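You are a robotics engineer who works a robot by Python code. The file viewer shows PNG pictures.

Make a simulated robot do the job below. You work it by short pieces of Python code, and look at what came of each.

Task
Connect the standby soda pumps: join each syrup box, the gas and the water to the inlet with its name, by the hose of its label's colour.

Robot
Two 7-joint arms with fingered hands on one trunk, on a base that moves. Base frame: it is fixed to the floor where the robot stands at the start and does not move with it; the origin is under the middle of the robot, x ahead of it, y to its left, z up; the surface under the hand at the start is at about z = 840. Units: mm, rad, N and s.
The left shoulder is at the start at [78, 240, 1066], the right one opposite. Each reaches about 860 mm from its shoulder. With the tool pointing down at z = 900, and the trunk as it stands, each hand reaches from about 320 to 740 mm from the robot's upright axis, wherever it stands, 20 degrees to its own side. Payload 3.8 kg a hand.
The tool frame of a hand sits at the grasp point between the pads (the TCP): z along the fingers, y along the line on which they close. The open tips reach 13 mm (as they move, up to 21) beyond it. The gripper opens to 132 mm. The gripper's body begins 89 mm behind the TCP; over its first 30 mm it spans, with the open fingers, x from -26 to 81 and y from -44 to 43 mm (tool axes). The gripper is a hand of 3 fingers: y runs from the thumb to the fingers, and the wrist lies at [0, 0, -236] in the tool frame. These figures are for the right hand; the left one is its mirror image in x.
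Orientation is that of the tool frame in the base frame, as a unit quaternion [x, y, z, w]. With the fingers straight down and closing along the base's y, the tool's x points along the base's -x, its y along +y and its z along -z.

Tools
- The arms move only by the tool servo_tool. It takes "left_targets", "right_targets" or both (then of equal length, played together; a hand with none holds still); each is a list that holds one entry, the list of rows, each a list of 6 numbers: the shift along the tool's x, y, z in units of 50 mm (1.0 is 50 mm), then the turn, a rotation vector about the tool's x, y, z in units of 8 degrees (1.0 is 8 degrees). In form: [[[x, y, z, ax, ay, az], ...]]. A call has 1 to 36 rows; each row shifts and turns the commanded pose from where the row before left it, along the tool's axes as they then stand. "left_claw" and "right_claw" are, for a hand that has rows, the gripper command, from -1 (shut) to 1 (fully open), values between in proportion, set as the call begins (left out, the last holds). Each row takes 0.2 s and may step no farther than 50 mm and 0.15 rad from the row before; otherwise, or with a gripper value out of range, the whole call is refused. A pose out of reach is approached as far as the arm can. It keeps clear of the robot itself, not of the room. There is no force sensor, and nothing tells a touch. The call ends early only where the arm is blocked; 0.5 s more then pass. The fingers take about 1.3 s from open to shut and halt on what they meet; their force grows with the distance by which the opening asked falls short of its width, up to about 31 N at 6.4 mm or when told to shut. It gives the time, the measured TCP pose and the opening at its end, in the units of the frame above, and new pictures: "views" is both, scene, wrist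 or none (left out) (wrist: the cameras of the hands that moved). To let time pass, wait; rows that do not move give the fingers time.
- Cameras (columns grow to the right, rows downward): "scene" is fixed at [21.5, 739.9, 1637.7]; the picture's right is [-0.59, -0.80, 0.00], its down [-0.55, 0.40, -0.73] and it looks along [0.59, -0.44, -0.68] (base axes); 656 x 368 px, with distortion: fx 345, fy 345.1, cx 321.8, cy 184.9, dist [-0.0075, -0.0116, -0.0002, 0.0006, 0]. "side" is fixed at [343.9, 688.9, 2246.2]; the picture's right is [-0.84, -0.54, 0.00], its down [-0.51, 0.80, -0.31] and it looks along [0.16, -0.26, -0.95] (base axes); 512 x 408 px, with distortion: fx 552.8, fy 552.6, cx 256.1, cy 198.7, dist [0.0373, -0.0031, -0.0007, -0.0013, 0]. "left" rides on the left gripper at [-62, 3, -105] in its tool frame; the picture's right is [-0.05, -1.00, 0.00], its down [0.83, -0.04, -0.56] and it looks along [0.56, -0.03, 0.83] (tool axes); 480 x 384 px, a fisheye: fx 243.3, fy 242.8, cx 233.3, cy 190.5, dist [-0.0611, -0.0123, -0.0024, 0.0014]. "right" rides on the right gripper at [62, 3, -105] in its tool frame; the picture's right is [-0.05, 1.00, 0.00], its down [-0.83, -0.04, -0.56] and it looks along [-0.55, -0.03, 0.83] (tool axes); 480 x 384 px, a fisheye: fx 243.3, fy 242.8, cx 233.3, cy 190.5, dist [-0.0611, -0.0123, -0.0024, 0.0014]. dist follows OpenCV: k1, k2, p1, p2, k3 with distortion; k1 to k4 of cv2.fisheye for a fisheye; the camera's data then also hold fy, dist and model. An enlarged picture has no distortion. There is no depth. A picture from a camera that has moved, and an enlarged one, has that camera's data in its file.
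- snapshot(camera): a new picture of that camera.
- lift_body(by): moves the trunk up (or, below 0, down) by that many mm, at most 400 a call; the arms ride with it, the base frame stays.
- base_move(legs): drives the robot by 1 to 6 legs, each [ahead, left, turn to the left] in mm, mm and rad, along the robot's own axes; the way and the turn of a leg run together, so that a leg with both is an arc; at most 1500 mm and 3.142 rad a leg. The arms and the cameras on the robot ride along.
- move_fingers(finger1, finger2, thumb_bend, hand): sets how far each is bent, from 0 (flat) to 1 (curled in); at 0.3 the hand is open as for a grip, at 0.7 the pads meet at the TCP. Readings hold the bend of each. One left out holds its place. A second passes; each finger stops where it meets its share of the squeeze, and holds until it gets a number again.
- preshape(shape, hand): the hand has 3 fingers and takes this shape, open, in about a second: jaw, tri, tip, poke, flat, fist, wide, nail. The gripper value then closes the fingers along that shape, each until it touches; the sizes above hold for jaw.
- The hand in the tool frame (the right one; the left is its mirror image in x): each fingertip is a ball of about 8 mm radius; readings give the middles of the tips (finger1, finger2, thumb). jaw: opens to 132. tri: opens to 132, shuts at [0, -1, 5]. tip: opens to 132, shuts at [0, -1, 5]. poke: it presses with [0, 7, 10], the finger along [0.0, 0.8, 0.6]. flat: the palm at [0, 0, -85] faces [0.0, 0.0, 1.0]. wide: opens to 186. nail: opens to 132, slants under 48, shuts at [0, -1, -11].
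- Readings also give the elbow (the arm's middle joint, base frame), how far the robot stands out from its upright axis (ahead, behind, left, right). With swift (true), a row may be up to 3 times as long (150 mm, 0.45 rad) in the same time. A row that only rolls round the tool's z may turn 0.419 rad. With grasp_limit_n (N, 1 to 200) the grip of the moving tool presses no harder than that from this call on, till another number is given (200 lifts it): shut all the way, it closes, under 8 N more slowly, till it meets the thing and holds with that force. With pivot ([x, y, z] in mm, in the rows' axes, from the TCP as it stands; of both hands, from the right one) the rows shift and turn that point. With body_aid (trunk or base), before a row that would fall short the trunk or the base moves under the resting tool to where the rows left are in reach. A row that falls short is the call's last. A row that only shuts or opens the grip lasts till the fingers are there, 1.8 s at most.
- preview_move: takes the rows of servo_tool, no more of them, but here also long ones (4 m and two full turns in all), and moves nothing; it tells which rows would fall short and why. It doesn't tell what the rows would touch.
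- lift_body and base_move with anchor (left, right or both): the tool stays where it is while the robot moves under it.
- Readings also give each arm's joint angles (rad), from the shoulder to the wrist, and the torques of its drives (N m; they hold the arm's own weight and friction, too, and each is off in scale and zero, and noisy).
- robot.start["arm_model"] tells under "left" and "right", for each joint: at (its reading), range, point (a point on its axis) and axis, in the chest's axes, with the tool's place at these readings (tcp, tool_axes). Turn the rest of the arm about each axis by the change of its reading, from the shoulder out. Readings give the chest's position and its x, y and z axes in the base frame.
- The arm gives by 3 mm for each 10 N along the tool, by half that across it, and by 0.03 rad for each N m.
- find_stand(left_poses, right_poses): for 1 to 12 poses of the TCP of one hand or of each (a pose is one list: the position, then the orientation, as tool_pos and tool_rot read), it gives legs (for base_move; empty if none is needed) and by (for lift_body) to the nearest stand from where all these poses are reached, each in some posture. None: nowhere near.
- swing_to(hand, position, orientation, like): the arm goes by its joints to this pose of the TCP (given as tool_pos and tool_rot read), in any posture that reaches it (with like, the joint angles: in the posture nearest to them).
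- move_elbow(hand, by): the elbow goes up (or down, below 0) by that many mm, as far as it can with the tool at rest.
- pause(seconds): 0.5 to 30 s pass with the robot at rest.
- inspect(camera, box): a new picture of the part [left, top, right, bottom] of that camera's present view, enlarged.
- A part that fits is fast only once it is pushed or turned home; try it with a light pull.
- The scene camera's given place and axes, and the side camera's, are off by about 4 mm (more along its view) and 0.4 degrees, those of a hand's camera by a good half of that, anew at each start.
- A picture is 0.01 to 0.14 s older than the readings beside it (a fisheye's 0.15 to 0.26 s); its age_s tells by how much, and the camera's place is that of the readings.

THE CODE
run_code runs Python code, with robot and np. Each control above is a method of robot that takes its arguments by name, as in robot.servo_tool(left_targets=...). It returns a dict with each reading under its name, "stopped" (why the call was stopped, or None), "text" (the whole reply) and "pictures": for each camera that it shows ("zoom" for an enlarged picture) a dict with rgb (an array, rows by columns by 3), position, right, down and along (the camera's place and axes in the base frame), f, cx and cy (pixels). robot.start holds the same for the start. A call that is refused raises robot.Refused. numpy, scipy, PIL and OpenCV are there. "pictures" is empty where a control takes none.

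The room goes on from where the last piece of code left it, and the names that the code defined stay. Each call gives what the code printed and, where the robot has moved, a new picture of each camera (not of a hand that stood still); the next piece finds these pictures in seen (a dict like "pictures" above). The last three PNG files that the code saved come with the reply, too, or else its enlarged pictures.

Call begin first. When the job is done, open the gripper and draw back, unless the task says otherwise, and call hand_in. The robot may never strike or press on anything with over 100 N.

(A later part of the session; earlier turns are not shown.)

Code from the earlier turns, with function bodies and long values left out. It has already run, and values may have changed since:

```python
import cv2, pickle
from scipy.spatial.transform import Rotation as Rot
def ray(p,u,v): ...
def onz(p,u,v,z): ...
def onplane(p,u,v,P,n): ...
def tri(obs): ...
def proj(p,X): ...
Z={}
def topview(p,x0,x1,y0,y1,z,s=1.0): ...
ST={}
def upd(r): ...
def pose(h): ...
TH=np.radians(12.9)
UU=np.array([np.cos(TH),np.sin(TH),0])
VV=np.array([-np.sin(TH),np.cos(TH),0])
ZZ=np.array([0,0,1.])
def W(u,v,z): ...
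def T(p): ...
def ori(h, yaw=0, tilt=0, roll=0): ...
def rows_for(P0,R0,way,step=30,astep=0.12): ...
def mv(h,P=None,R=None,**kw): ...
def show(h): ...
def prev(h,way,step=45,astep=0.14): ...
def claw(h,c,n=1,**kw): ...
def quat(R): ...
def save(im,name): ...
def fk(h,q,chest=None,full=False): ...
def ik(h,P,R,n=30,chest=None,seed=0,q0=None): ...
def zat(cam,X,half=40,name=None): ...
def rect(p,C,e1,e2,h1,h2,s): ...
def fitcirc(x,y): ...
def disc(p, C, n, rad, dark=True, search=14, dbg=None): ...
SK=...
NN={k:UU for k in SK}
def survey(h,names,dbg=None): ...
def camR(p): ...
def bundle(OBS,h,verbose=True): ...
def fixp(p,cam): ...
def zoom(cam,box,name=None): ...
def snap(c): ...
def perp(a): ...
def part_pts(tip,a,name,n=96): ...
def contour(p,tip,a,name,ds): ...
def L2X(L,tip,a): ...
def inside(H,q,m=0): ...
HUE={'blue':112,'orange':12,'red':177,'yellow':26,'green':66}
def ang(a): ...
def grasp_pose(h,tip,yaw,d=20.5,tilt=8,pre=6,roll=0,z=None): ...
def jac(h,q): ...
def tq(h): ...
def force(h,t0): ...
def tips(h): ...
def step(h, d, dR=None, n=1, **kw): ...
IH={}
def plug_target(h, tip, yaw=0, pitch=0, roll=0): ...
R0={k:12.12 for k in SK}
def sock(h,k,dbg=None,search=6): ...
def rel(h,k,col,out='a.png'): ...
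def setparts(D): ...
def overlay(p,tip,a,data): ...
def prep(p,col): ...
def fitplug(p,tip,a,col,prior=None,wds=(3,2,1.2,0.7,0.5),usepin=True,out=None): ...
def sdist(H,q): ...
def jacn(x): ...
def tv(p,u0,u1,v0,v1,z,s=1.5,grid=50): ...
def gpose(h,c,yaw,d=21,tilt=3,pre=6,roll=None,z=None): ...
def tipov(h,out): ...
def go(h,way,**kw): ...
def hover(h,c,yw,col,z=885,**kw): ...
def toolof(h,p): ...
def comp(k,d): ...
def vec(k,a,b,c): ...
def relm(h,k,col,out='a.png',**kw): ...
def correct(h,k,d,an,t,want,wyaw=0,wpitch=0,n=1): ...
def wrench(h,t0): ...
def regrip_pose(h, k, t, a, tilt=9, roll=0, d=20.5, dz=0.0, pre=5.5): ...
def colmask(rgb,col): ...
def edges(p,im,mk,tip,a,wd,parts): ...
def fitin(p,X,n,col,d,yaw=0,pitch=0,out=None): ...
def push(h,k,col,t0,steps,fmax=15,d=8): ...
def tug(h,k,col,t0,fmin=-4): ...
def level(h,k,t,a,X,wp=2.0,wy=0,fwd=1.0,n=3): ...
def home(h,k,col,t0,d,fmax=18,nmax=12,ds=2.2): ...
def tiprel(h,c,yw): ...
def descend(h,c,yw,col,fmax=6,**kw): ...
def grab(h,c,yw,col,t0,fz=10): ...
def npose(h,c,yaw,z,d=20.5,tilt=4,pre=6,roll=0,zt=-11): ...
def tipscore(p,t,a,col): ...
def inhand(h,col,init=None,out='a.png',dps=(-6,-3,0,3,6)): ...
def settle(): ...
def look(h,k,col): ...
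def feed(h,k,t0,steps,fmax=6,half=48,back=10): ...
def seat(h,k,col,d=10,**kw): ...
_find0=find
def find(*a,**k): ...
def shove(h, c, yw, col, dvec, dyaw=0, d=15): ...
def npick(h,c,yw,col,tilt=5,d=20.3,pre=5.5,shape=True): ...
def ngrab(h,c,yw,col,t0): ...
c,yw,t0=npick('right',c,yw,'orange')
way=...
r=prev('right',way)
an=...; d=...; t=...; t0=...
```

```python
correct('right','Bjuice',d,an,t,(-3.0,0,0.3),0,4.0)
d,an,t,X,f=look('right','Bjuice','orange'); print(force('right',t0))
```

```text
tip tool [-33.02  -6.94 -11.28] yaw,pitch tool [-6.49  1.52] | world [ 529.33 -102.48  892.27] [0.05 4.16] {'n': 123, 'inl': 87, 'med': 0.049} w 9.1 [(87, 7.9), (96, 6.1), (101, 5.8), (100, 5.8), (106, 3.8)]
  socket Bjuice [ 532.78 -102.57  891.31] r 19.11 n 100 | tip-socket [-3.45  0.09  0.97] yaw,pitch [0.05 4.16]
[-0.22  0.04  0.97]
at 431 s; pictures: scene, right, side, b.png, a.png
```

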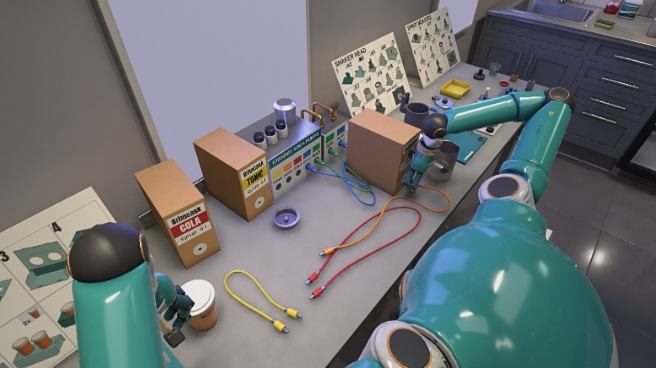

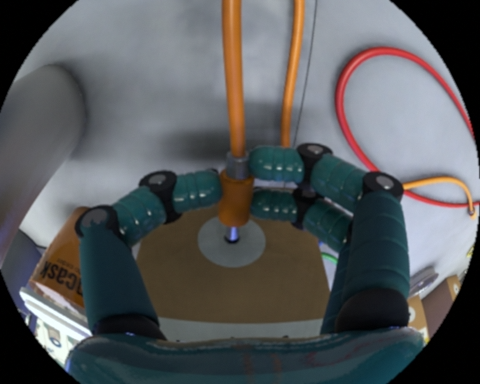

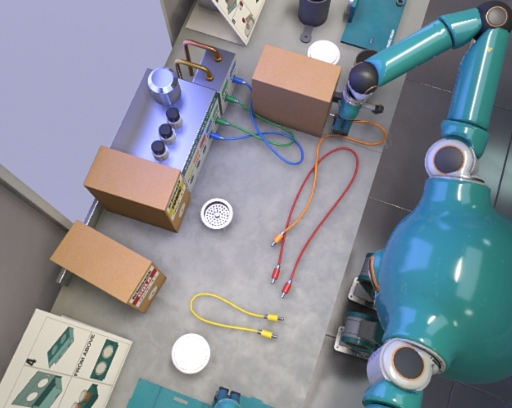

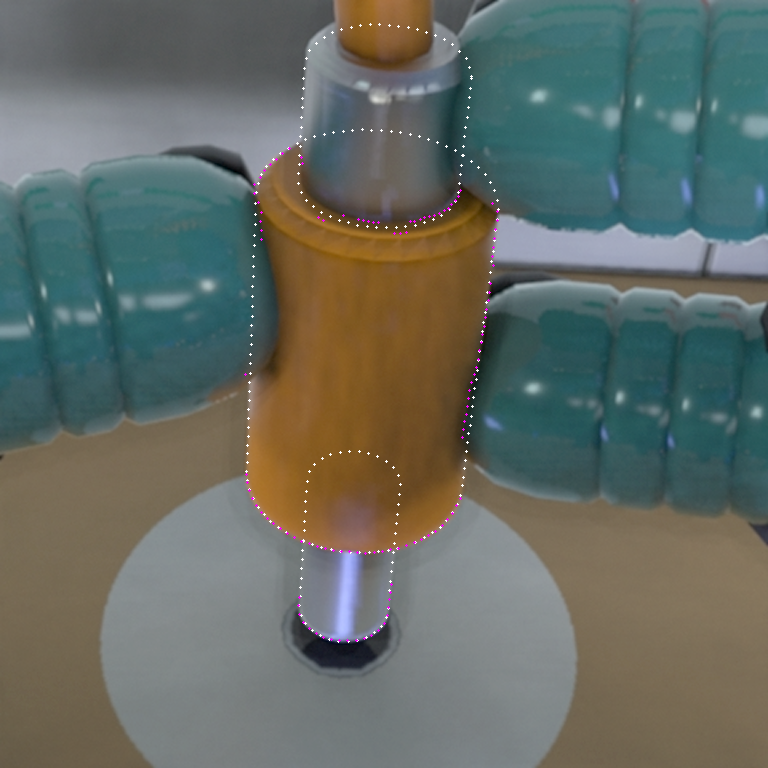

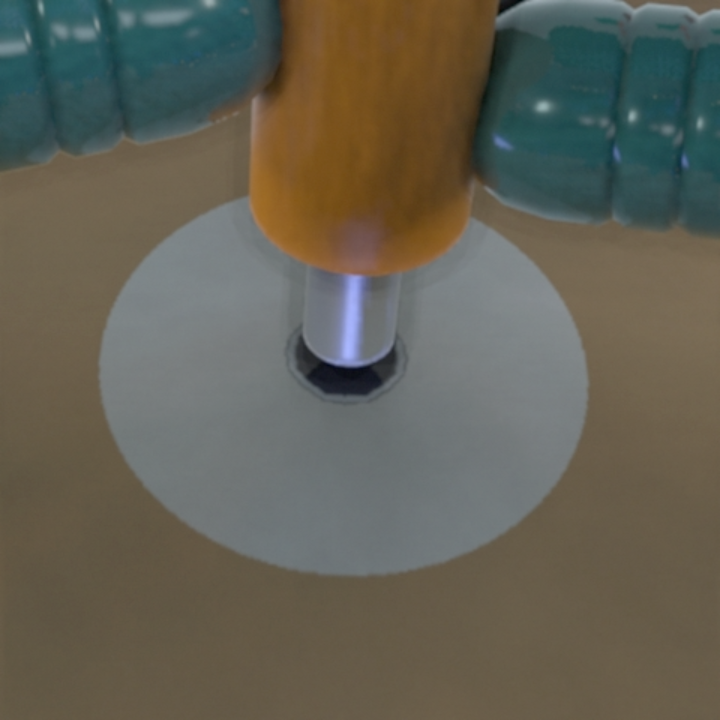

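```python
SK['Bjuice']=W(532.6,-102.3,891)
t0=tq('right')
F=feed('right','Bjuice',t0,[(2,0,-0.7),(2.5,0,0),(2,0,0),(2,0,0),(1.5,0,0)],fmax=4.5)
print(wrench('right',t0))
t,a,X=seat('right','Bjuice','orange',5,pitch=3)
```

```text
[501.27 -98.91 875.4 ] F [ 0.32 -0.03 -0.62] w 9.1
[501.44 -98.63 875.1 ] F [-0.01 -0.08  0.63] w 9.1
[503.24 -97.92 875.2 ] F [0.37 0.01 1.71] w 9.1
[504.99 -97.91 875.5 ] F [ 2.62 -0.31  0.4 ] w 9.1
[504.93 -97.69 874.4 ] F [3.6  0.34 1.59] w 9.0
(array([ 2.16, -0.51,  1.26]), array([ 0.16, -0.31,  0.05]))
seat Bjuice X [ 532.52 -102.96  891.  ] (19.27, 92) DEPTH,yaw,pitch,off [ 4.   -0.44  6.37  0.   -0.07] {'n': 126, 'inl': 94}
   fingertips rel. body centre (in,left,up) [[-19.4, 13.2, -2.6], [4.3, 15.3, -0.9], [-4.2, -12.0, 0.5]]
at 435 s; pictures: scene, right, side, a.png
```

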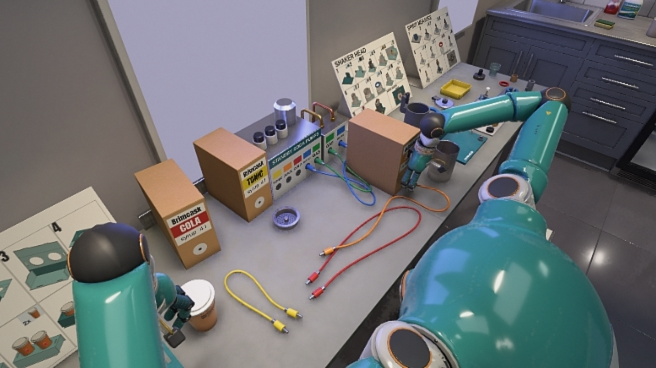

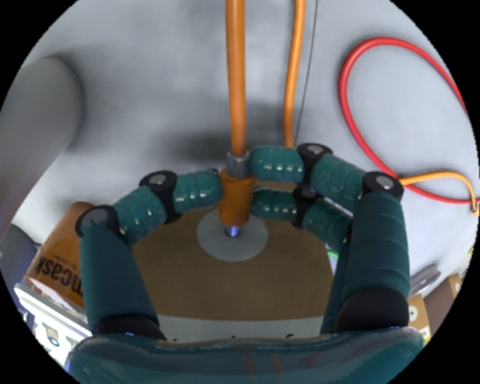

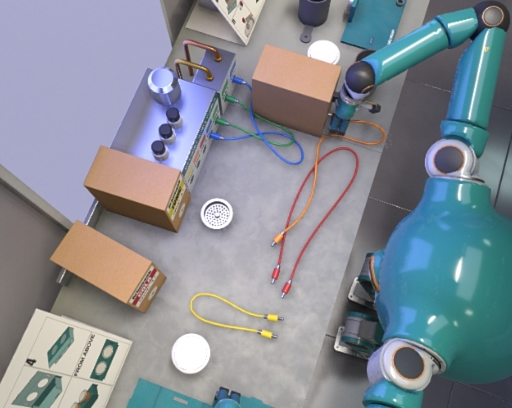

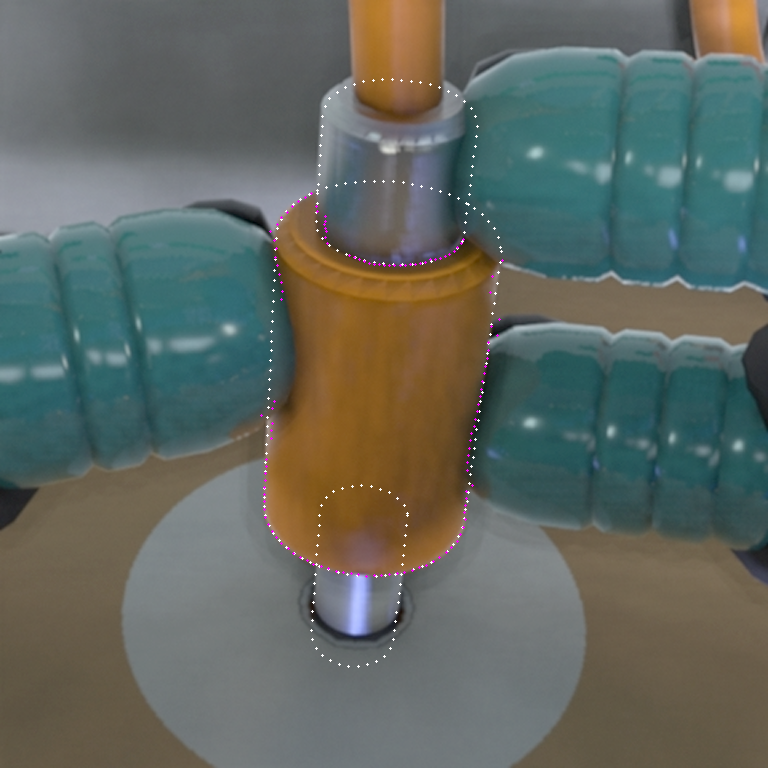

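```python
F=feed('right','Bjuice',t0,[(1.0,0,1.0),(1.5,0,0.3),(1.5,0,0)],fmax=5.5); print(wrench('right',t0))
t,a,X=seat('right','Bjuice','orange',6,pitch=3,out='b.png')
step('right',vec('Bjuice',-1.5,0,0)); claw('right',-0.64,3)
t,a,X=seat('right','Bjuice','orange',6,pitch=4)
```

```text
[506.21 -98.39 876.2 ] F [ 4.2  -0.14  2.09] w 9.1
[508.22 -98.14 876.2 ] F [3.06 0.15 2.19] w 9.1
[508.52 -97.69 876.  ] F [4.79 0.7  0.35] w 8.7
(array([3.55, 0.5 , 1.13]), array([ 0.1 , -0.27,  0.07]))
seat Bjuice X [ 533.25 -102.13  890.11] (19.12, 81) DEPTH,yaw,pitch,off [ 7.05 -0.78  4.39 -0.01 -0.05] {'n': 122, 'inl': 98}
   fingertips rel. body centre (in,left,up) [[-19.3, 13.4, -2.3], [4.4, 15.4, -0.6], [-4.2, -11.9, 0.9]]
seat Bjuice X [ 532.96 -100.9   891.49] (19.17, 99) DEPTH,yaw,pitch,off [ 7.27 -1.29 -4.99  0.24 -0.06] {'n': 127, 'inl': 92}
   fingertips rel. body centre (in,left,up) [[-19.2, 21.0, -5.1], [3.1, 24.2, -3.1], [-3.1, -16.8, -3.2]]
at 440 s; pictures: scene, right, side, b.png, a.png
```

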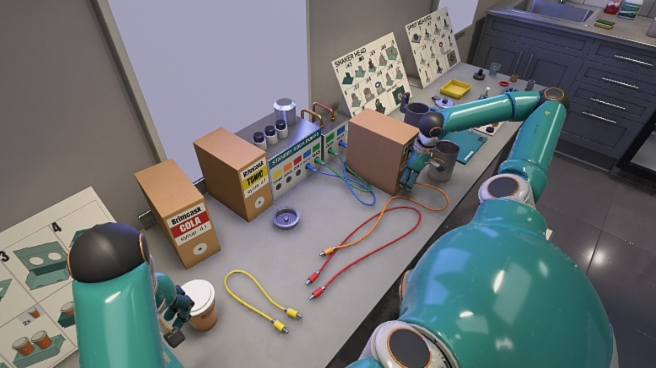

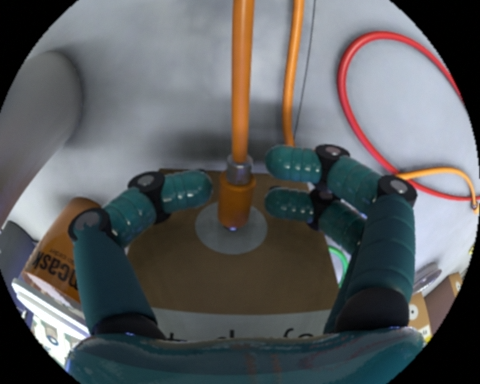

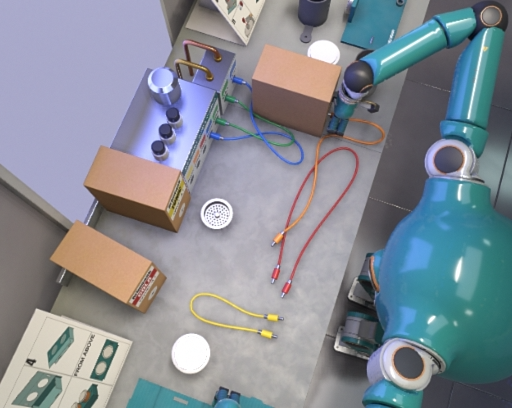

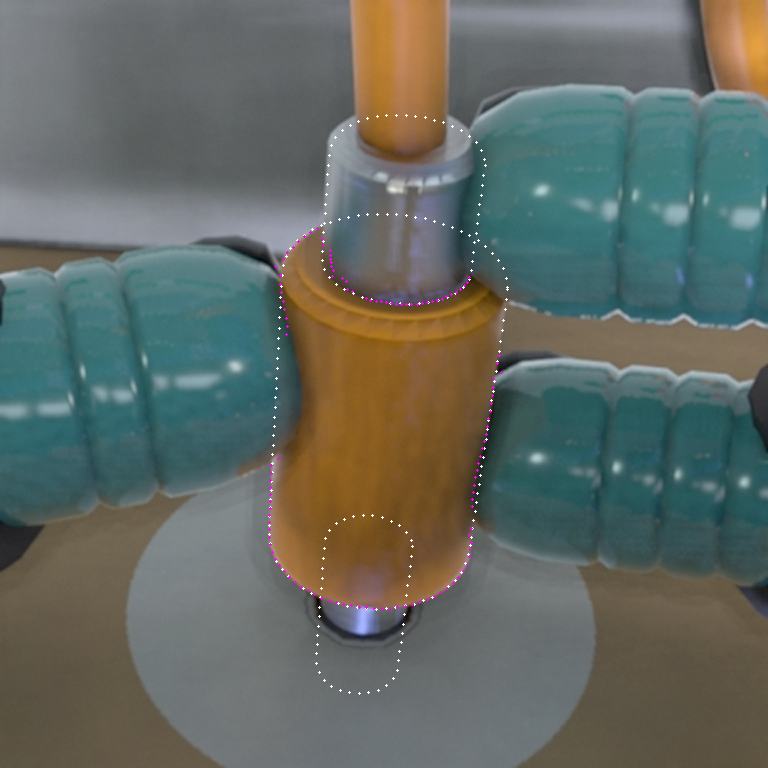

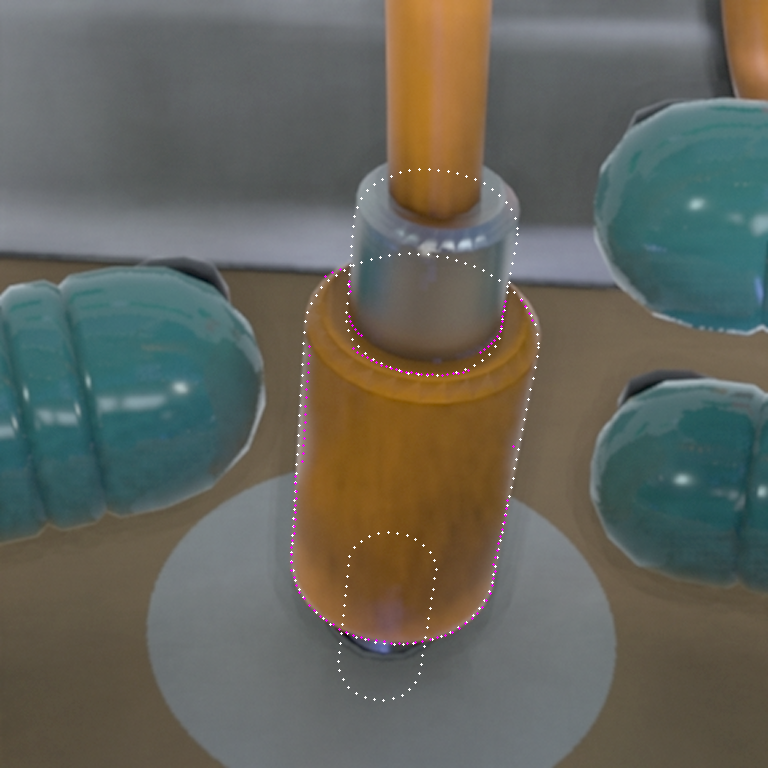

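```python
def regrip_pose(h,k,t,a,tilt=9,roll=0,d=20.5,dz=0.0,pre=5.5,yaw=None):
    P0,R0=toolof(h,Z['q']); yw=ang(a)[0] if yaw is None else yaw
    zt=-11.5 if ST[h+'_shape']=='nail' else 4.0
    R=ori(h,yw+(-pre if h=='left' else pre),tilt,roll)
    cc=t-(14+d)*a; P=cc-zt*R[:,2]+dz*ZZ+R[:,1]*1.0
    if zt>0: P=P+(R[:,2]@a)*4.0*a
    dP=P-P0; rv=Rot.from_matrix(R@R0.T).as_rotvec(); print('regrip move',comp(k,dP),np.degrees(T(rv)))
    step(h,dP,rv,n=3)
regrip_pose('right','Bjuice',t,a,tilt=9,roll=1,d=20.5,dz=-0.8)
t,a,X=seat('right','Bjuice','orange',7,pitch=-3,out='b.png'); t0=tq('right')
claw('right',-1,3,grasp_limit_n=200); print(force('right',t0),ST['right_gripper_width'])
t,a,X=seat('right','Bjuice','orange',7,pitch=0)
```

```text
regrip move [-1.21 -1.9   3.53] [ 1.75 -3.3  -2.27]
seat Bjuice X [ 533.51 -101.89  891.  ] (19.08, 90) DEPTH,yaw,pitch,off [ 7.19 -1.12 -5.03  0.19 -0.02] {'n': 114, 'inl': 89}
   fingertips rel. body centre (in,left,up) [[-19.5, 19.2, -1.5], [2.7, 21.5, 2.0], [-5.0, -19.2, 0.3]]
[-1.04  0.23  1.49] 10.6
seat Bjuice X [ 533.91 -101.79  890.76] (19.0, 65) DEPTH,yaw,pitch,off [ 9.87 -1.41  2.37 -0.01  0.04] {'n': 93, 'inl': 58}
   fingertips rel. body centre (in,left,up) [[-22.9, 10.6, 2.0], [1.8, 14.9, 5.6], [-8.4, -12.2, 5.6]]
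at 444 s; pictures: scene, right, side, b.png, a.png
```

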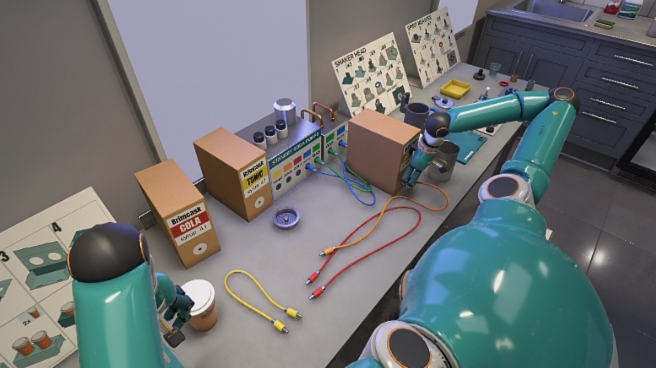

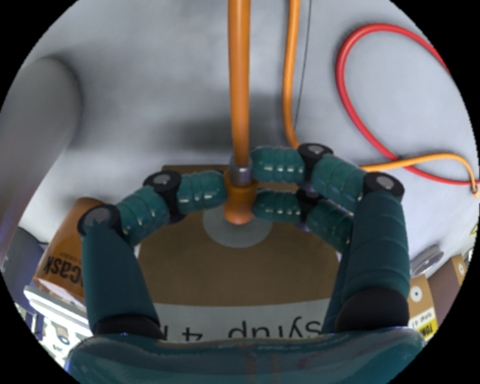

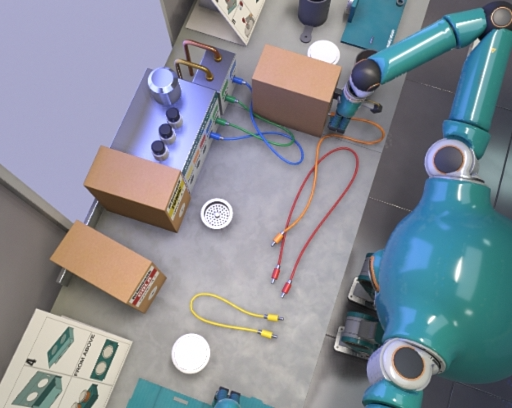

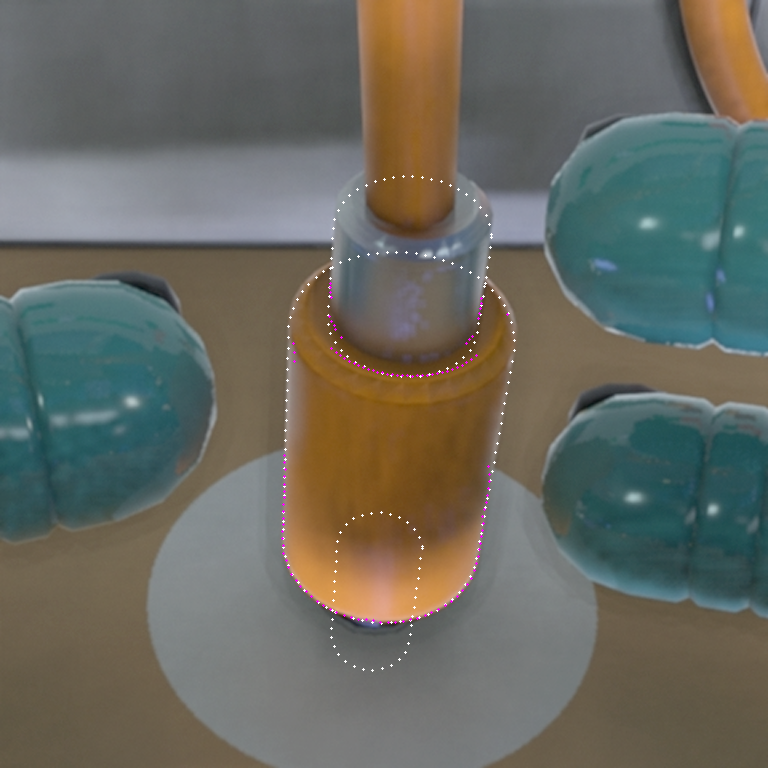

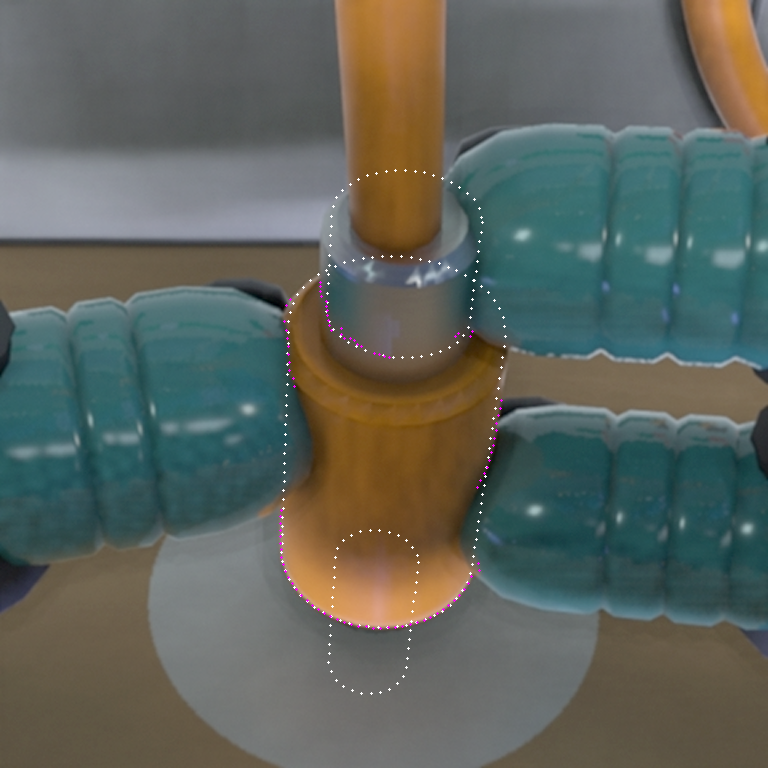

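```python
hs=cv2.cvtColor(Z['q']['rgb'],cv2.COLOR_RGB2HSV)
for n_,(x,y) in dict(body=(400,480),front=(380,590),rearface=(320,370),fer=(400,320),box=(600,385),box2=(100,650),disc=(250,650)).items(): print(n_,hs[int(y/1.6),int(x/1.6)])
HUE['orange']=14
SAT={'orange':(95,45),'yellow':(95,45),'red':(60,50),'blue':(60,50),'green':(35,40)}
def colmask(rgb,col):
    hsv=cv2.cvtColor(rgb,cv2.COLOR_RGB2HSV).astype(np.float32)
    dh=np.abs((hsv[...,0]-HUE[col]+90)%180-90); s0,s1=SAT[col]
    return np.clip(({'green':14,'yellow':9,'red':11}.get(col,12)-dh)/4,0,1)*np.clip((hsv[...,1]-s0)/s1,0,1)*np.clip((hsv[...,2]-15)/15,0,1)
def seat(h,k,col,d=10,out='a.png',yaw=0,pitch=0,wait=True):
    if wait: settle()
    n=NN[k]; e=np.cross(ZZ,n)
    o=sock(h,k,search=4); good=o and o[1]['n']>30 and abs(o[1]['r']/R0[k]-1)<0.03; ps=Z['sk']
    p=zat(h,SK[k]-(30-d)*n,60,'q')
    X=p['position']+camR(p)@(camR(ps).T@(o[0]-ps['position'])) if good else SK[k]
    rs=[fitin(p,X,n,col,dd,yaw,pitch+dp) for dd in [d-2,d+2] for dp in (-5,0,5)]
    best=max(rs,key=lambda b:b[3]['inl'])
    t,a,x,i=fitin(p,X,n,col,*best[2][:3],out=out)
    P,R=toolof(h,p); tp=P+np.array(ST[h+'_fingertips'])@R.T-(t-27*a)
    print('seat',k,'X',T(X),o and (round(float(o[1]['r']),2),o[1]['n']),'DEPTH,yaw,pitch,off',x,i,[(round(float(r[2][0]),1),round(float(r[2][2]),1),r[3]['inl']) for r in rs])
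    print('   fingertips rel. body centre (in,left,up)',np.round(np.stack([tp@n,tp@e,tp[:,2]],1),1).tolist())
    return t,a,X
t,a,X=seat('right','Bjuice','orange',7,pitch=-4,wait=False)
```

```text
body [ 15 226  79]
front [  8 136 167]
rearface [ 15 196  99]
fer [13 55 74]
box [ 17 100  87]
box2 [ 19 103  72]
disc [75  6 89]
seat Bjuice X [ 533.93 -101.79  890.74] (19.0, 65) DEPTH,yaw,pitch,off [ 9.55 -1.45  0.9  -0.04  0.03] {'n': 116, 'inl': 73} [(9.5, 0.9, 74), (9.5, 0.9, 73), (9.5, 0.9, 72), (6.9, -8.4, 74), (9.5, 0.9, 73), (9.6, 0.9, 73)]
   fingertips rel. body centre (in,left,up) [[-22.6, 10.6, 1.6], [2.1, 14.9, 5.1], [-8.1, -12.1, 5.2]]
at 444 s; pictures: a.png
```

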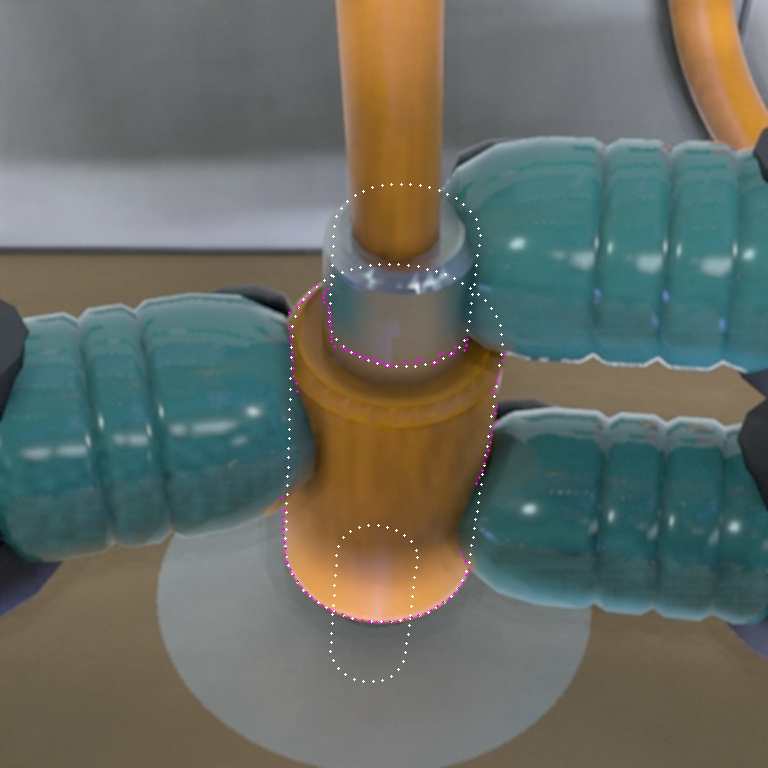

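```python
aa=UU*np.cos(np.radians(5))-ZZ*np.sin(np.radians(5))
level('right','Bjuice',t,aa,X,wp=0,fwd=0.5,n=2); print(force('right',t0))
t,a,X=home('right','Bjuice','orange',t0,13,fmax=15.5,nmax=10)
print(wrench('right',t0))
```

```text
level [ 1.39 -0.   -2.12] [-0. -5.]
[ 1.71 -1.47 -2.4 ]
[ 509.3  -100.13  879.3 ] F [ 5.45 -1.7  -3.99] w 10.5
[ 509.64 -100.    879.3 ] F [ 6.01 -0.95 -1.17] w 10.5
[ 511.89 -100.    879.2 ] F [10.61 -0.74 -0.37] w 10.2
[512.25 -99.78 879.8 ] F [11.49 -0.91  1.53] w 9.6
[512.79 -99.7  879.8 ] F [16.33 -0.21 -0.34] w 9.6
seat Bjuice X [ 533.88 -100.87  889.86] (19.01, 62) DEPTH,yaw,pitch,off [ 9.73 -0.04 -4.82  0.06  0.03] {'n': 116, 'inl': 68} [(9.7, -4.8, 68), (9.7, -4.9, 70), (11.8, 4.7, 66), (9.7, -4.8, 70), (9.7, -4.8, 71), (9.7, -4.8, 71)]
   fingertips rel. body centre (in,left,up) [[-19.8, 10.9, -2.3], [5.1, 14.5, 1.4], [-6.1, -11.3, 0.9]]
(array([13.95, -0.7 , -0.57]), array([ 0.2 , -0.66,  0.01]))
at 448 s; pictures: scene, right, side, a.png
```

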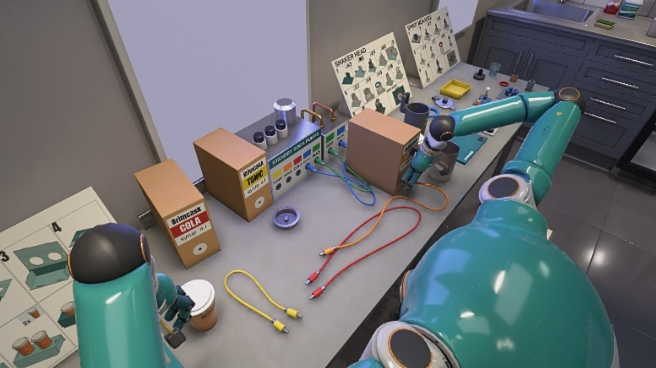

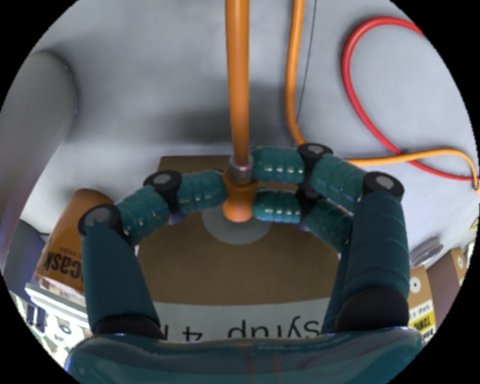

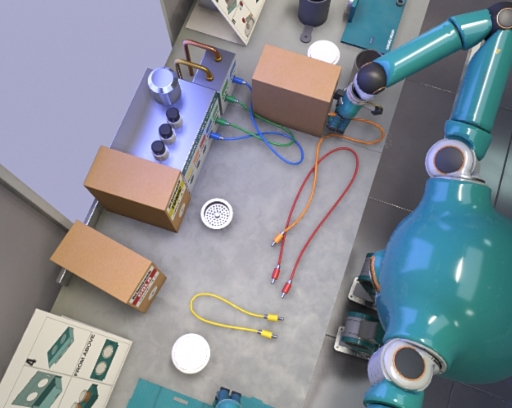

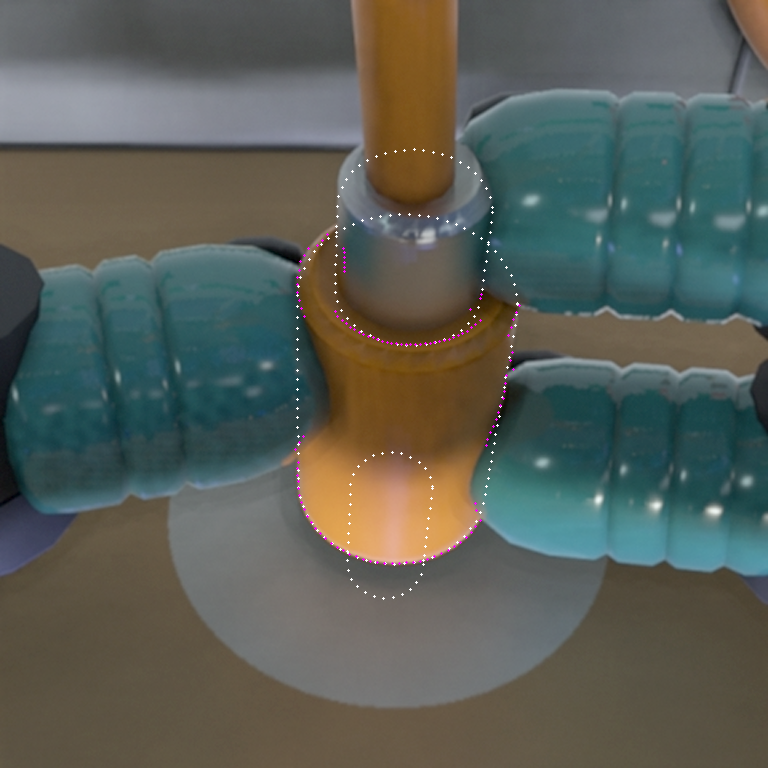

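```python
F=feed('right','Bjuice',t0,[(0,0,-1.0),(1.0,0,-0.3),(1.2,0,0),(1.2,0,0),(1.2,0,0)],fmax=19.5)
t,a,X=seat('right','Bjuice','orange',13,pitch=0,wait=False)
```

```text
[ 514.11 -100.62  879.9 ] F [10.22 -0.88 -0.98] w 9.6
[515.72 -99.86 879.9 ] F [10.78 -1.03 -1.52] w 9.6
[516.06 -99.73 879.7 ] F [13.68  0.08 -1.88] w 9.6
[516.26 -99.77 879.6 ] F [15.95 -0.53 -2.57] w 9.6
[517.18 -99.78 879.1 ] F [18.49 -0.58 -2.07] w 9.8
seat Bjuice X [ 533.28 -102.77  889.99] (19.12, 52) DEPTH,yaw,pitch,off [13.87  0.18 -3.3   0.    0.03] {'n': 115, 'inl': 77} [(13.9, -3.3, 77), (14.9, 4.9, 69), (14.9, 4.9, 68), (13.9, -3.3, 77), (13.9, -3.3, 76), (13.9, -3.3, 76)]
   fingertips rel. body centre (in,left,up) [[-19.1, 10.8, -3.2], [5.3, 15.3, 2.8], [-5.4, -11.3, 1.4]]
at 451 s; pictures: scene, right, side, a.png
```

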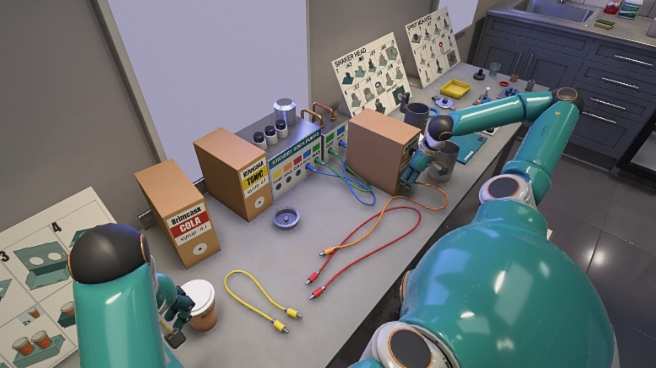

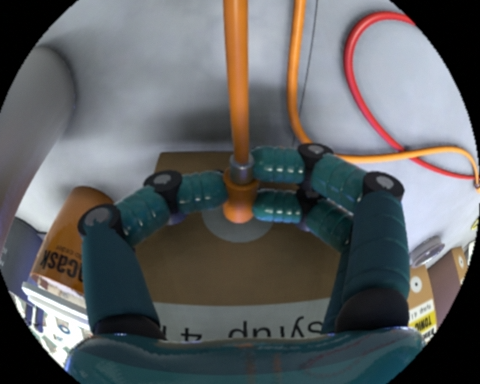

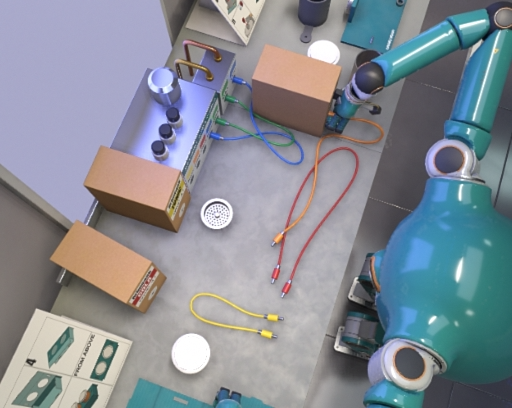

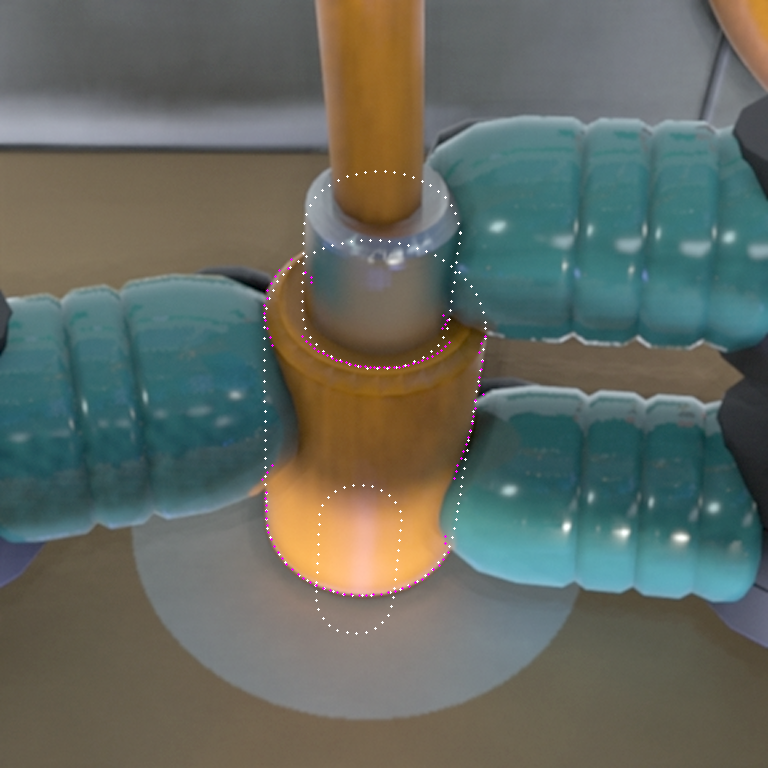

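```python
tug('right','Bjuice','orange',t0)
step('right',vec('Bjuice',-6,0,45),np.radians(10)*VV,n=3)
t,a,X=seat('right','Bjuice','orange',13)
go('right',[(W(490,-90,1000),ori('right',0,0)),(W(490,0,1060),ori('right',0,0)),(W(520,130,1080),ori('right',20,0))]); settle()
save(zoom('scene',[385,160,445,200])['rgb'],'b.png')
save(tv(snap('right'),380,830,-150,450,848,1.7),'c.png')
```

```text
tug [516.96 -99.83 878.8 ] [ 9.51 -0.24 -0.38]
  tug [516.74 -99.88 879.  ] [ 5.62 -1.7  -1.76]
  tug [515.79 -99.56 878.5 ] [ 0.28 -0.64 -0.55]
  tug [515.48 -99.59 878.8 ] [-3.59 -0.56 -1.03]
  tug [515.36 -99.67 879.  ] [-5.99 -0.99 -1.46]
seat Bjuice X [ 533.45 -101.12  888.86] (19.09, 54) DEPTH,yaw,pitch,off [14.06  0.38 -3.83  0.02  0.01] {'n': 117, 'inl': 70} [(14.1, -3.8, 70), (15.1, 4.9, 68), (15.1, 4.9, 68), (14.1, -3.8, 69), (14.1, -3.8, 70), (15.1, 4.9, 67)]
   fingertips rel. body centre (in,left,up) [[-21.0, 10.6, -2.2], [2.8, 14.9, 2.1], [-7.4, -11.5, 2.5]]
seat Bjuice X [ 532.34 -102.    889.9 ] (19.31, 90) DEPTH,yaw,pitch,off [14.05  0.28 -1.14  0.04  0.06] {'n': 162, 'inl': 138} [(14.1, -1.1, 136), (14.1, -1.1, 138), (14.0, -1.2, 137), (14.1, -1.1, 136), (14.0, -1.2, 137), (14.0, -1.1, 138)]
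   fingertips rel. body centre (in,left,up) [[-23.0, 20.6, 44.2], [0.8, 22.8, 46.4], [-9.2, -18.9, 44.0]]
right uvz [ 520.31  130.23 1078.4 ] zaxis [-0.   -0.01 -1.  ] w 23.6 q [ 2.31  1.18 -1.07  1.99  2.14 -1.86 -0.45] elb [ 469.37 -142.79 1220.4 ]
at 460 s; pictures: scene, right, side, a.png, b.png, c.png
```

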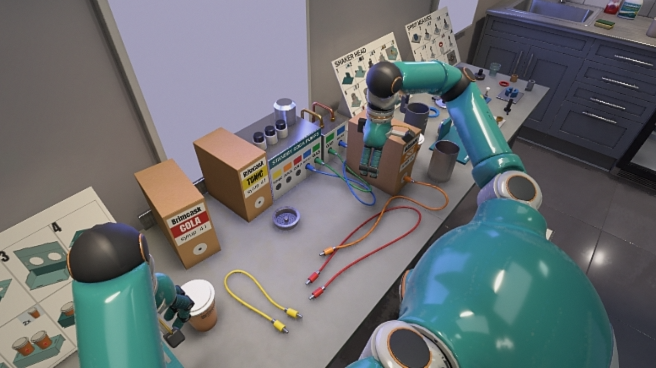

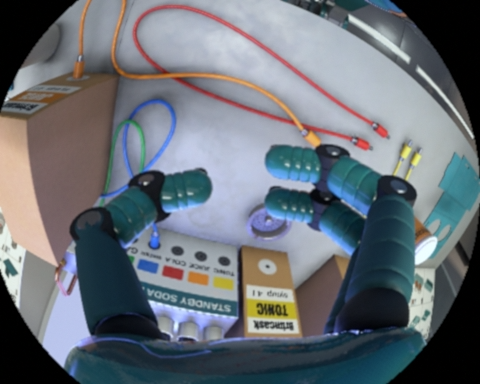

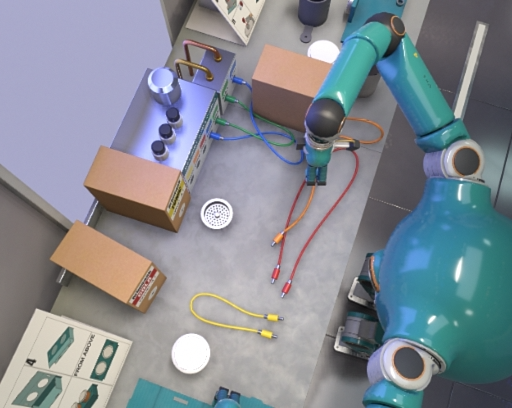

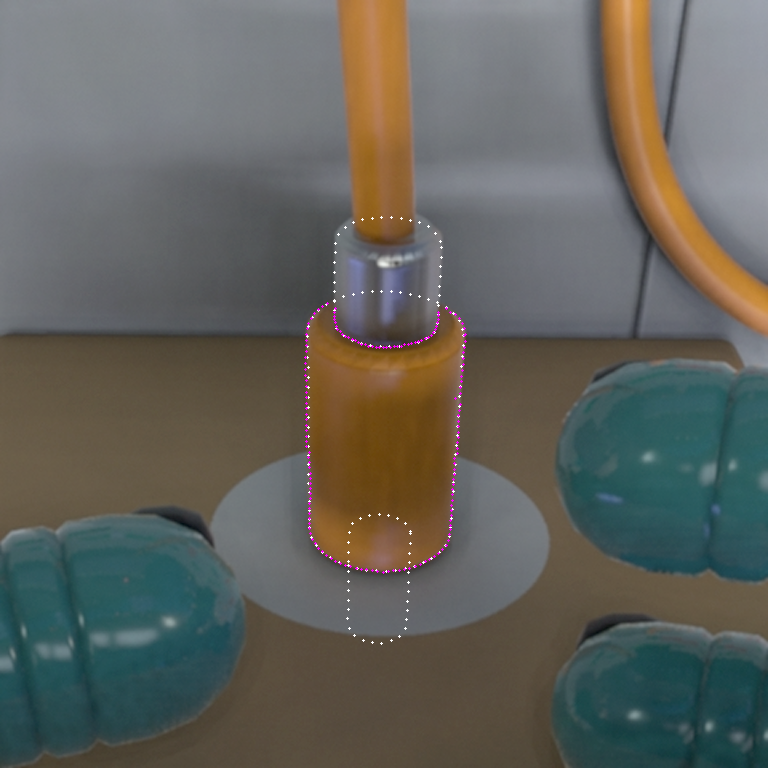

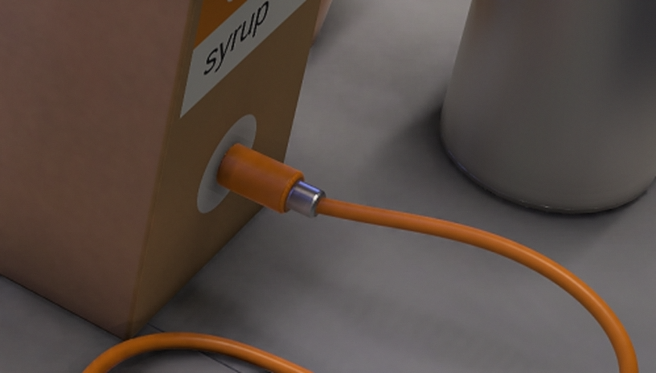

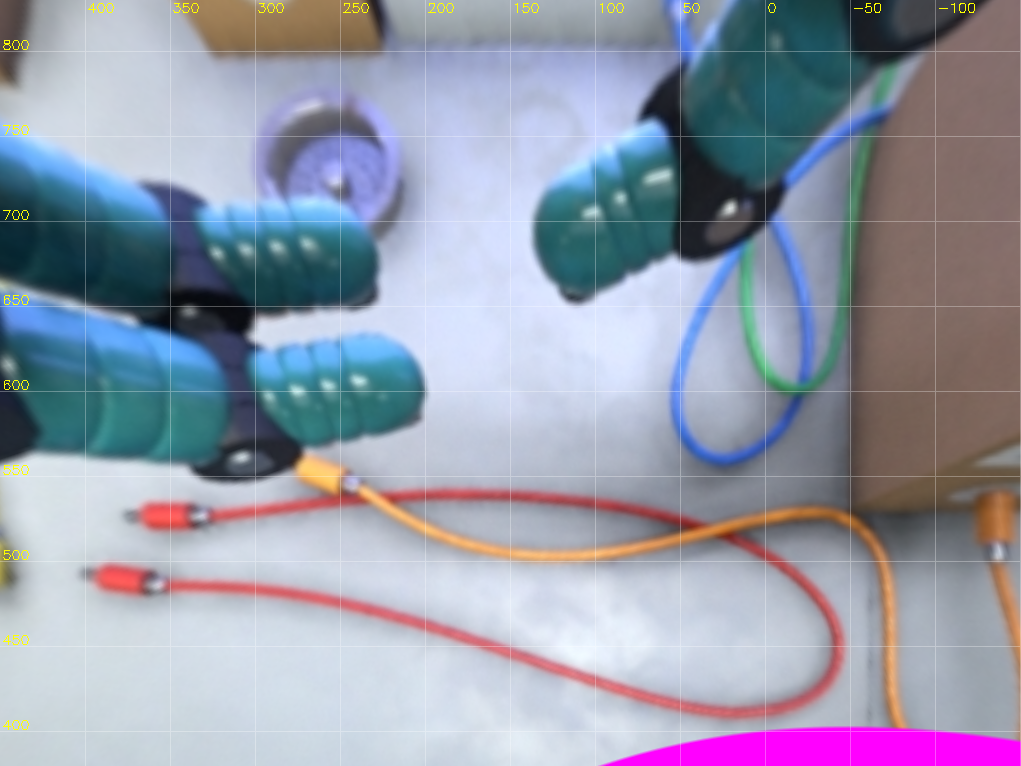

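```python
mv('right',W(500,90,1130),ori('right',0,5))
r=upd(robot.base_move(legs=[[0,-130,0]])); print(r['stopped'],T([*ST['robot x, y, heading'][:2],0])); show('left')
way=[(W(530,520,1060),ori('left',60,5)),(W(510,490,1000),ori('left',120,3)),(W(505,490,960),ori('left',180,3,-3))]
prev('left',way); go('left',way,claw=-0.62)
c,yw=find('left',W(497,493,850),184,'yellow',half=50); yw=yw%360
c,yw=hover('left',c,yw,'yellow',z=895); yw=yw%360
```

```text
right uvz [ 499.76   89.79 1132.1 ] zaxis [ 0.09 -0.   -1.  ] w 23.6 q [ 2.45  1.33 -1.06  2.02  2.22 -1.92 -0.16] elb [ 422.26 -178.27 1245.2 ]
None [138.12 127.79   0.  ]
left uvz [ 538.02  569.05 1101.1 ] zaxis [ 0.17  0.   -0.98] w 31.0 q [ 2.1   1.99 -1.03  1.86  1.95 -1.9  -1.09] elb [ 258.96  671.12 1184.8 ]
24 every row is in reach
left fingertips at the last pose, as now bent (base frame): [[389.0, 614.0, 955.0], [366.0, 609.0, 957.0], [388.0, 567.0, 955.0]]
left uvz [504.37 487.09 959.5 ] zaxis [-0.05  0.06 -1.  ] w 24.7 q [ 1.77  1.9  -1.04  2.21  1.95 -1.68  2.37] elb [ 290.72  666.01 1174.  ]
found yellow centre [501.44 501.51 851.5 ] fit z 850.3 yaw,pitch [-177.39    4.54] {'n': 200, 'inl': 194, 'med': 0.012}
left uvz [508.64 500.79 895.4 ] zaxis [-0.05  0.05 -1.  ] w 24.7 q [ 1.63  1.92 -1.12  2.24  1.81 -1.5   2.26] elb [ 284.45  669.08 1166.2 ]
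found yellow centre [500.11 502.02 851.5 ] fit z 851.4 yaw,pitch [-177.24    5.42] {'n': 198, 'inl': 189, 'med': 0.034}
at 471 s; pictures: scene, right, left, side, a.png
```

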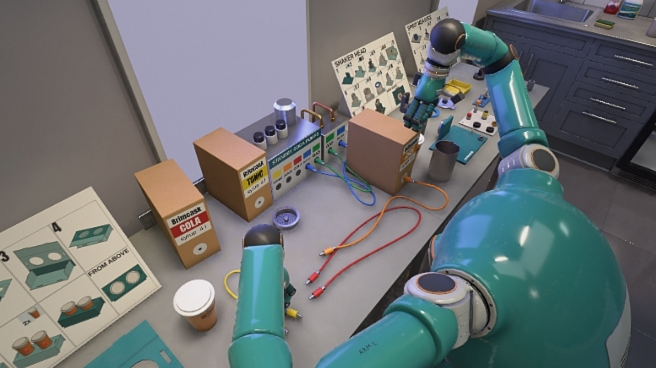

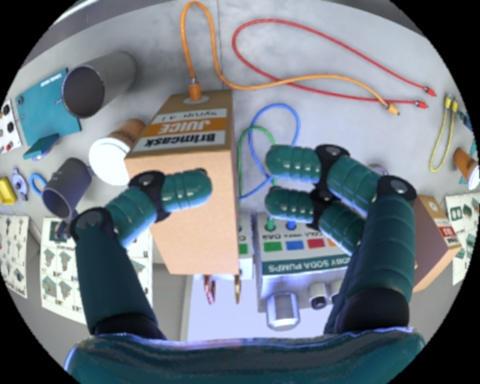

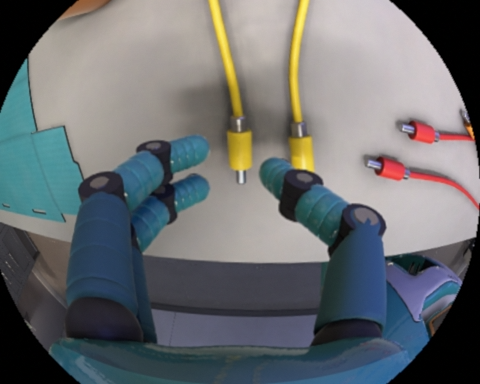

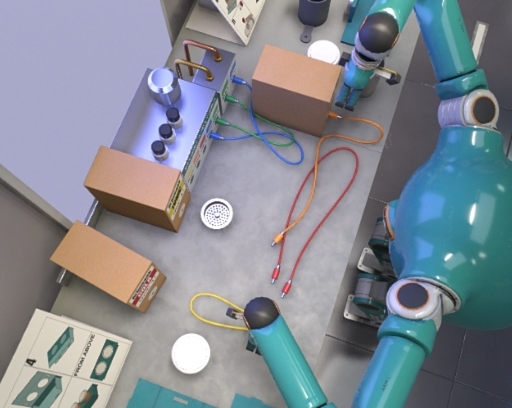

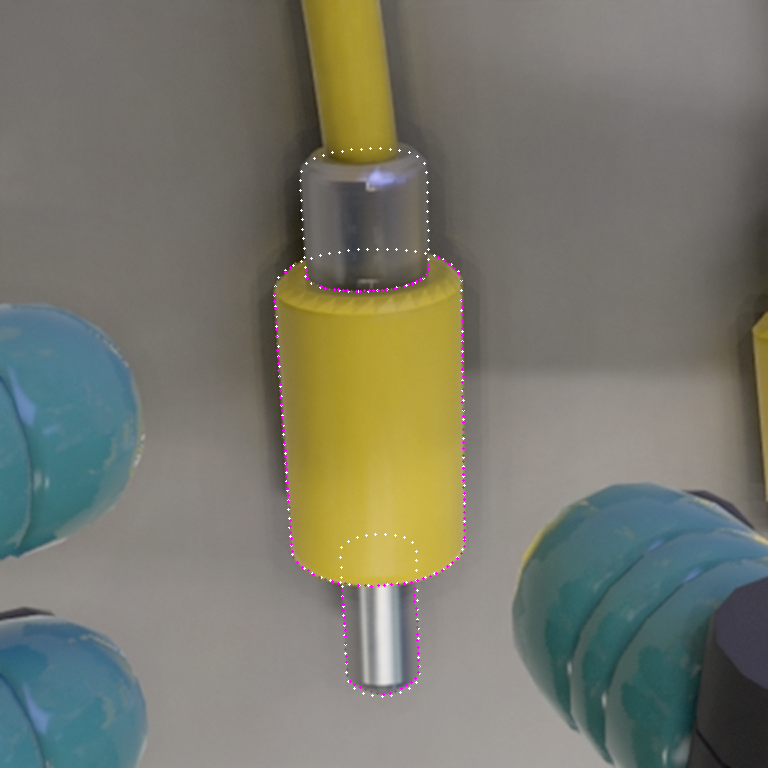

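```python
import inspect as _i
ps=robot.snapshot(camera='scene')['pictures']['scene']; pd=robot.snapshot(camera='side')['pictures']['side']
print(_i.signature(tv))
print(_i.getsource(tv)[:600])
print({k:np.round(T(v),1) for k,v in SK.items()}); print({k:np.round(ang(v),1) for k,v in NN.items()}, R0)
z=robot.inspect(camera='side',box=[100,60,420,315])['pictures']['zoom']
save(tv(z,350,950,-200,700,850,1.3),'a.png')
save(snap('left')['rgb'],'b.png')
save(ps['rgb'],'c.png')
```

```text
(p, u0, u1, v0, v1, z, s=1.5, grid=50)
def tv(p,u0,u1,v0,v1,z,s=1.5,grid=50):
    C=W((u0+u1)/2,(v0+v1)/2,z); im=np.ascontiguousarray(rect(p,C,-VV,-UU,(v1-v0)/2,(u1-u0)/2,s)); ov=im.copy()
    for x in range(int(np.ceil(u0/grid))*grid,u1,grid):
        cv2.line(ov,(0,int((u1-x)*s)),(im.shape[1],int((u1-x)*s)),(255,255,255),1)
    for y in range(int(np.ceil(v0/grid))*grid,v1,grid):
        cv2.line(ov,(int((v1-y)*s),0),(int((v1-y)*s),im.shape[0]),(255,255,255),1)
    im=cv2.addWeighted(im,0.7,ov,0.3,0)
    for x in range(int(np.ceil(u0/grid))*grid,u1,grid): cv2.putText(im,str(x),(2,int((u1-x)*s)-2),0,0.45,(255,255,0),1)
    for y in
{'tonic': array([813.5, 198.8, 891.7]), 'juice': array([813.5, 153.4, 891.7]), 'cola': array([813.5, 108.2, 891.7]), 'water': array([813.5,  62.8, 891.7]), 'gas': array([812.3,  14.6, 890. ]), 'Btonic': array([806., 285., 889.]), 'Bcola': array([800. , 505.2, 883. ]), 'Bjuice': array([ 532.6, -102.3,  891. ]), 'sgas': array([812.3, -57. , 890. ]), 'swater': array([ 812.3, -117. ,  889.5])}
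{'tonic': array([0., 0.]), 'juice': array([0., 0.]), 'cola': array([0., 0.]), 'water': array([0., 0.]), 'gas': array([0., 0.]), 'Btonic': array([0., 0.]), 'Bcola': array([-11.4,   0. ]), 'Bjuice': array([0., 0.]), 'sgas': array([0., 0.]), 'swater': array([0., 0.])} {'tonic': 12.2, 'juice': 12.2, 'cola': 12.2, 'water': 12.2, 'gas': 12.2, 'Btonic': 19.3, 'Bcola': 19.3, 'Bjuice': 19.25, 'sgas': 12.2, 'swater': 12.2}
at 471 s; pictures: a.png, b.png, c.png
```

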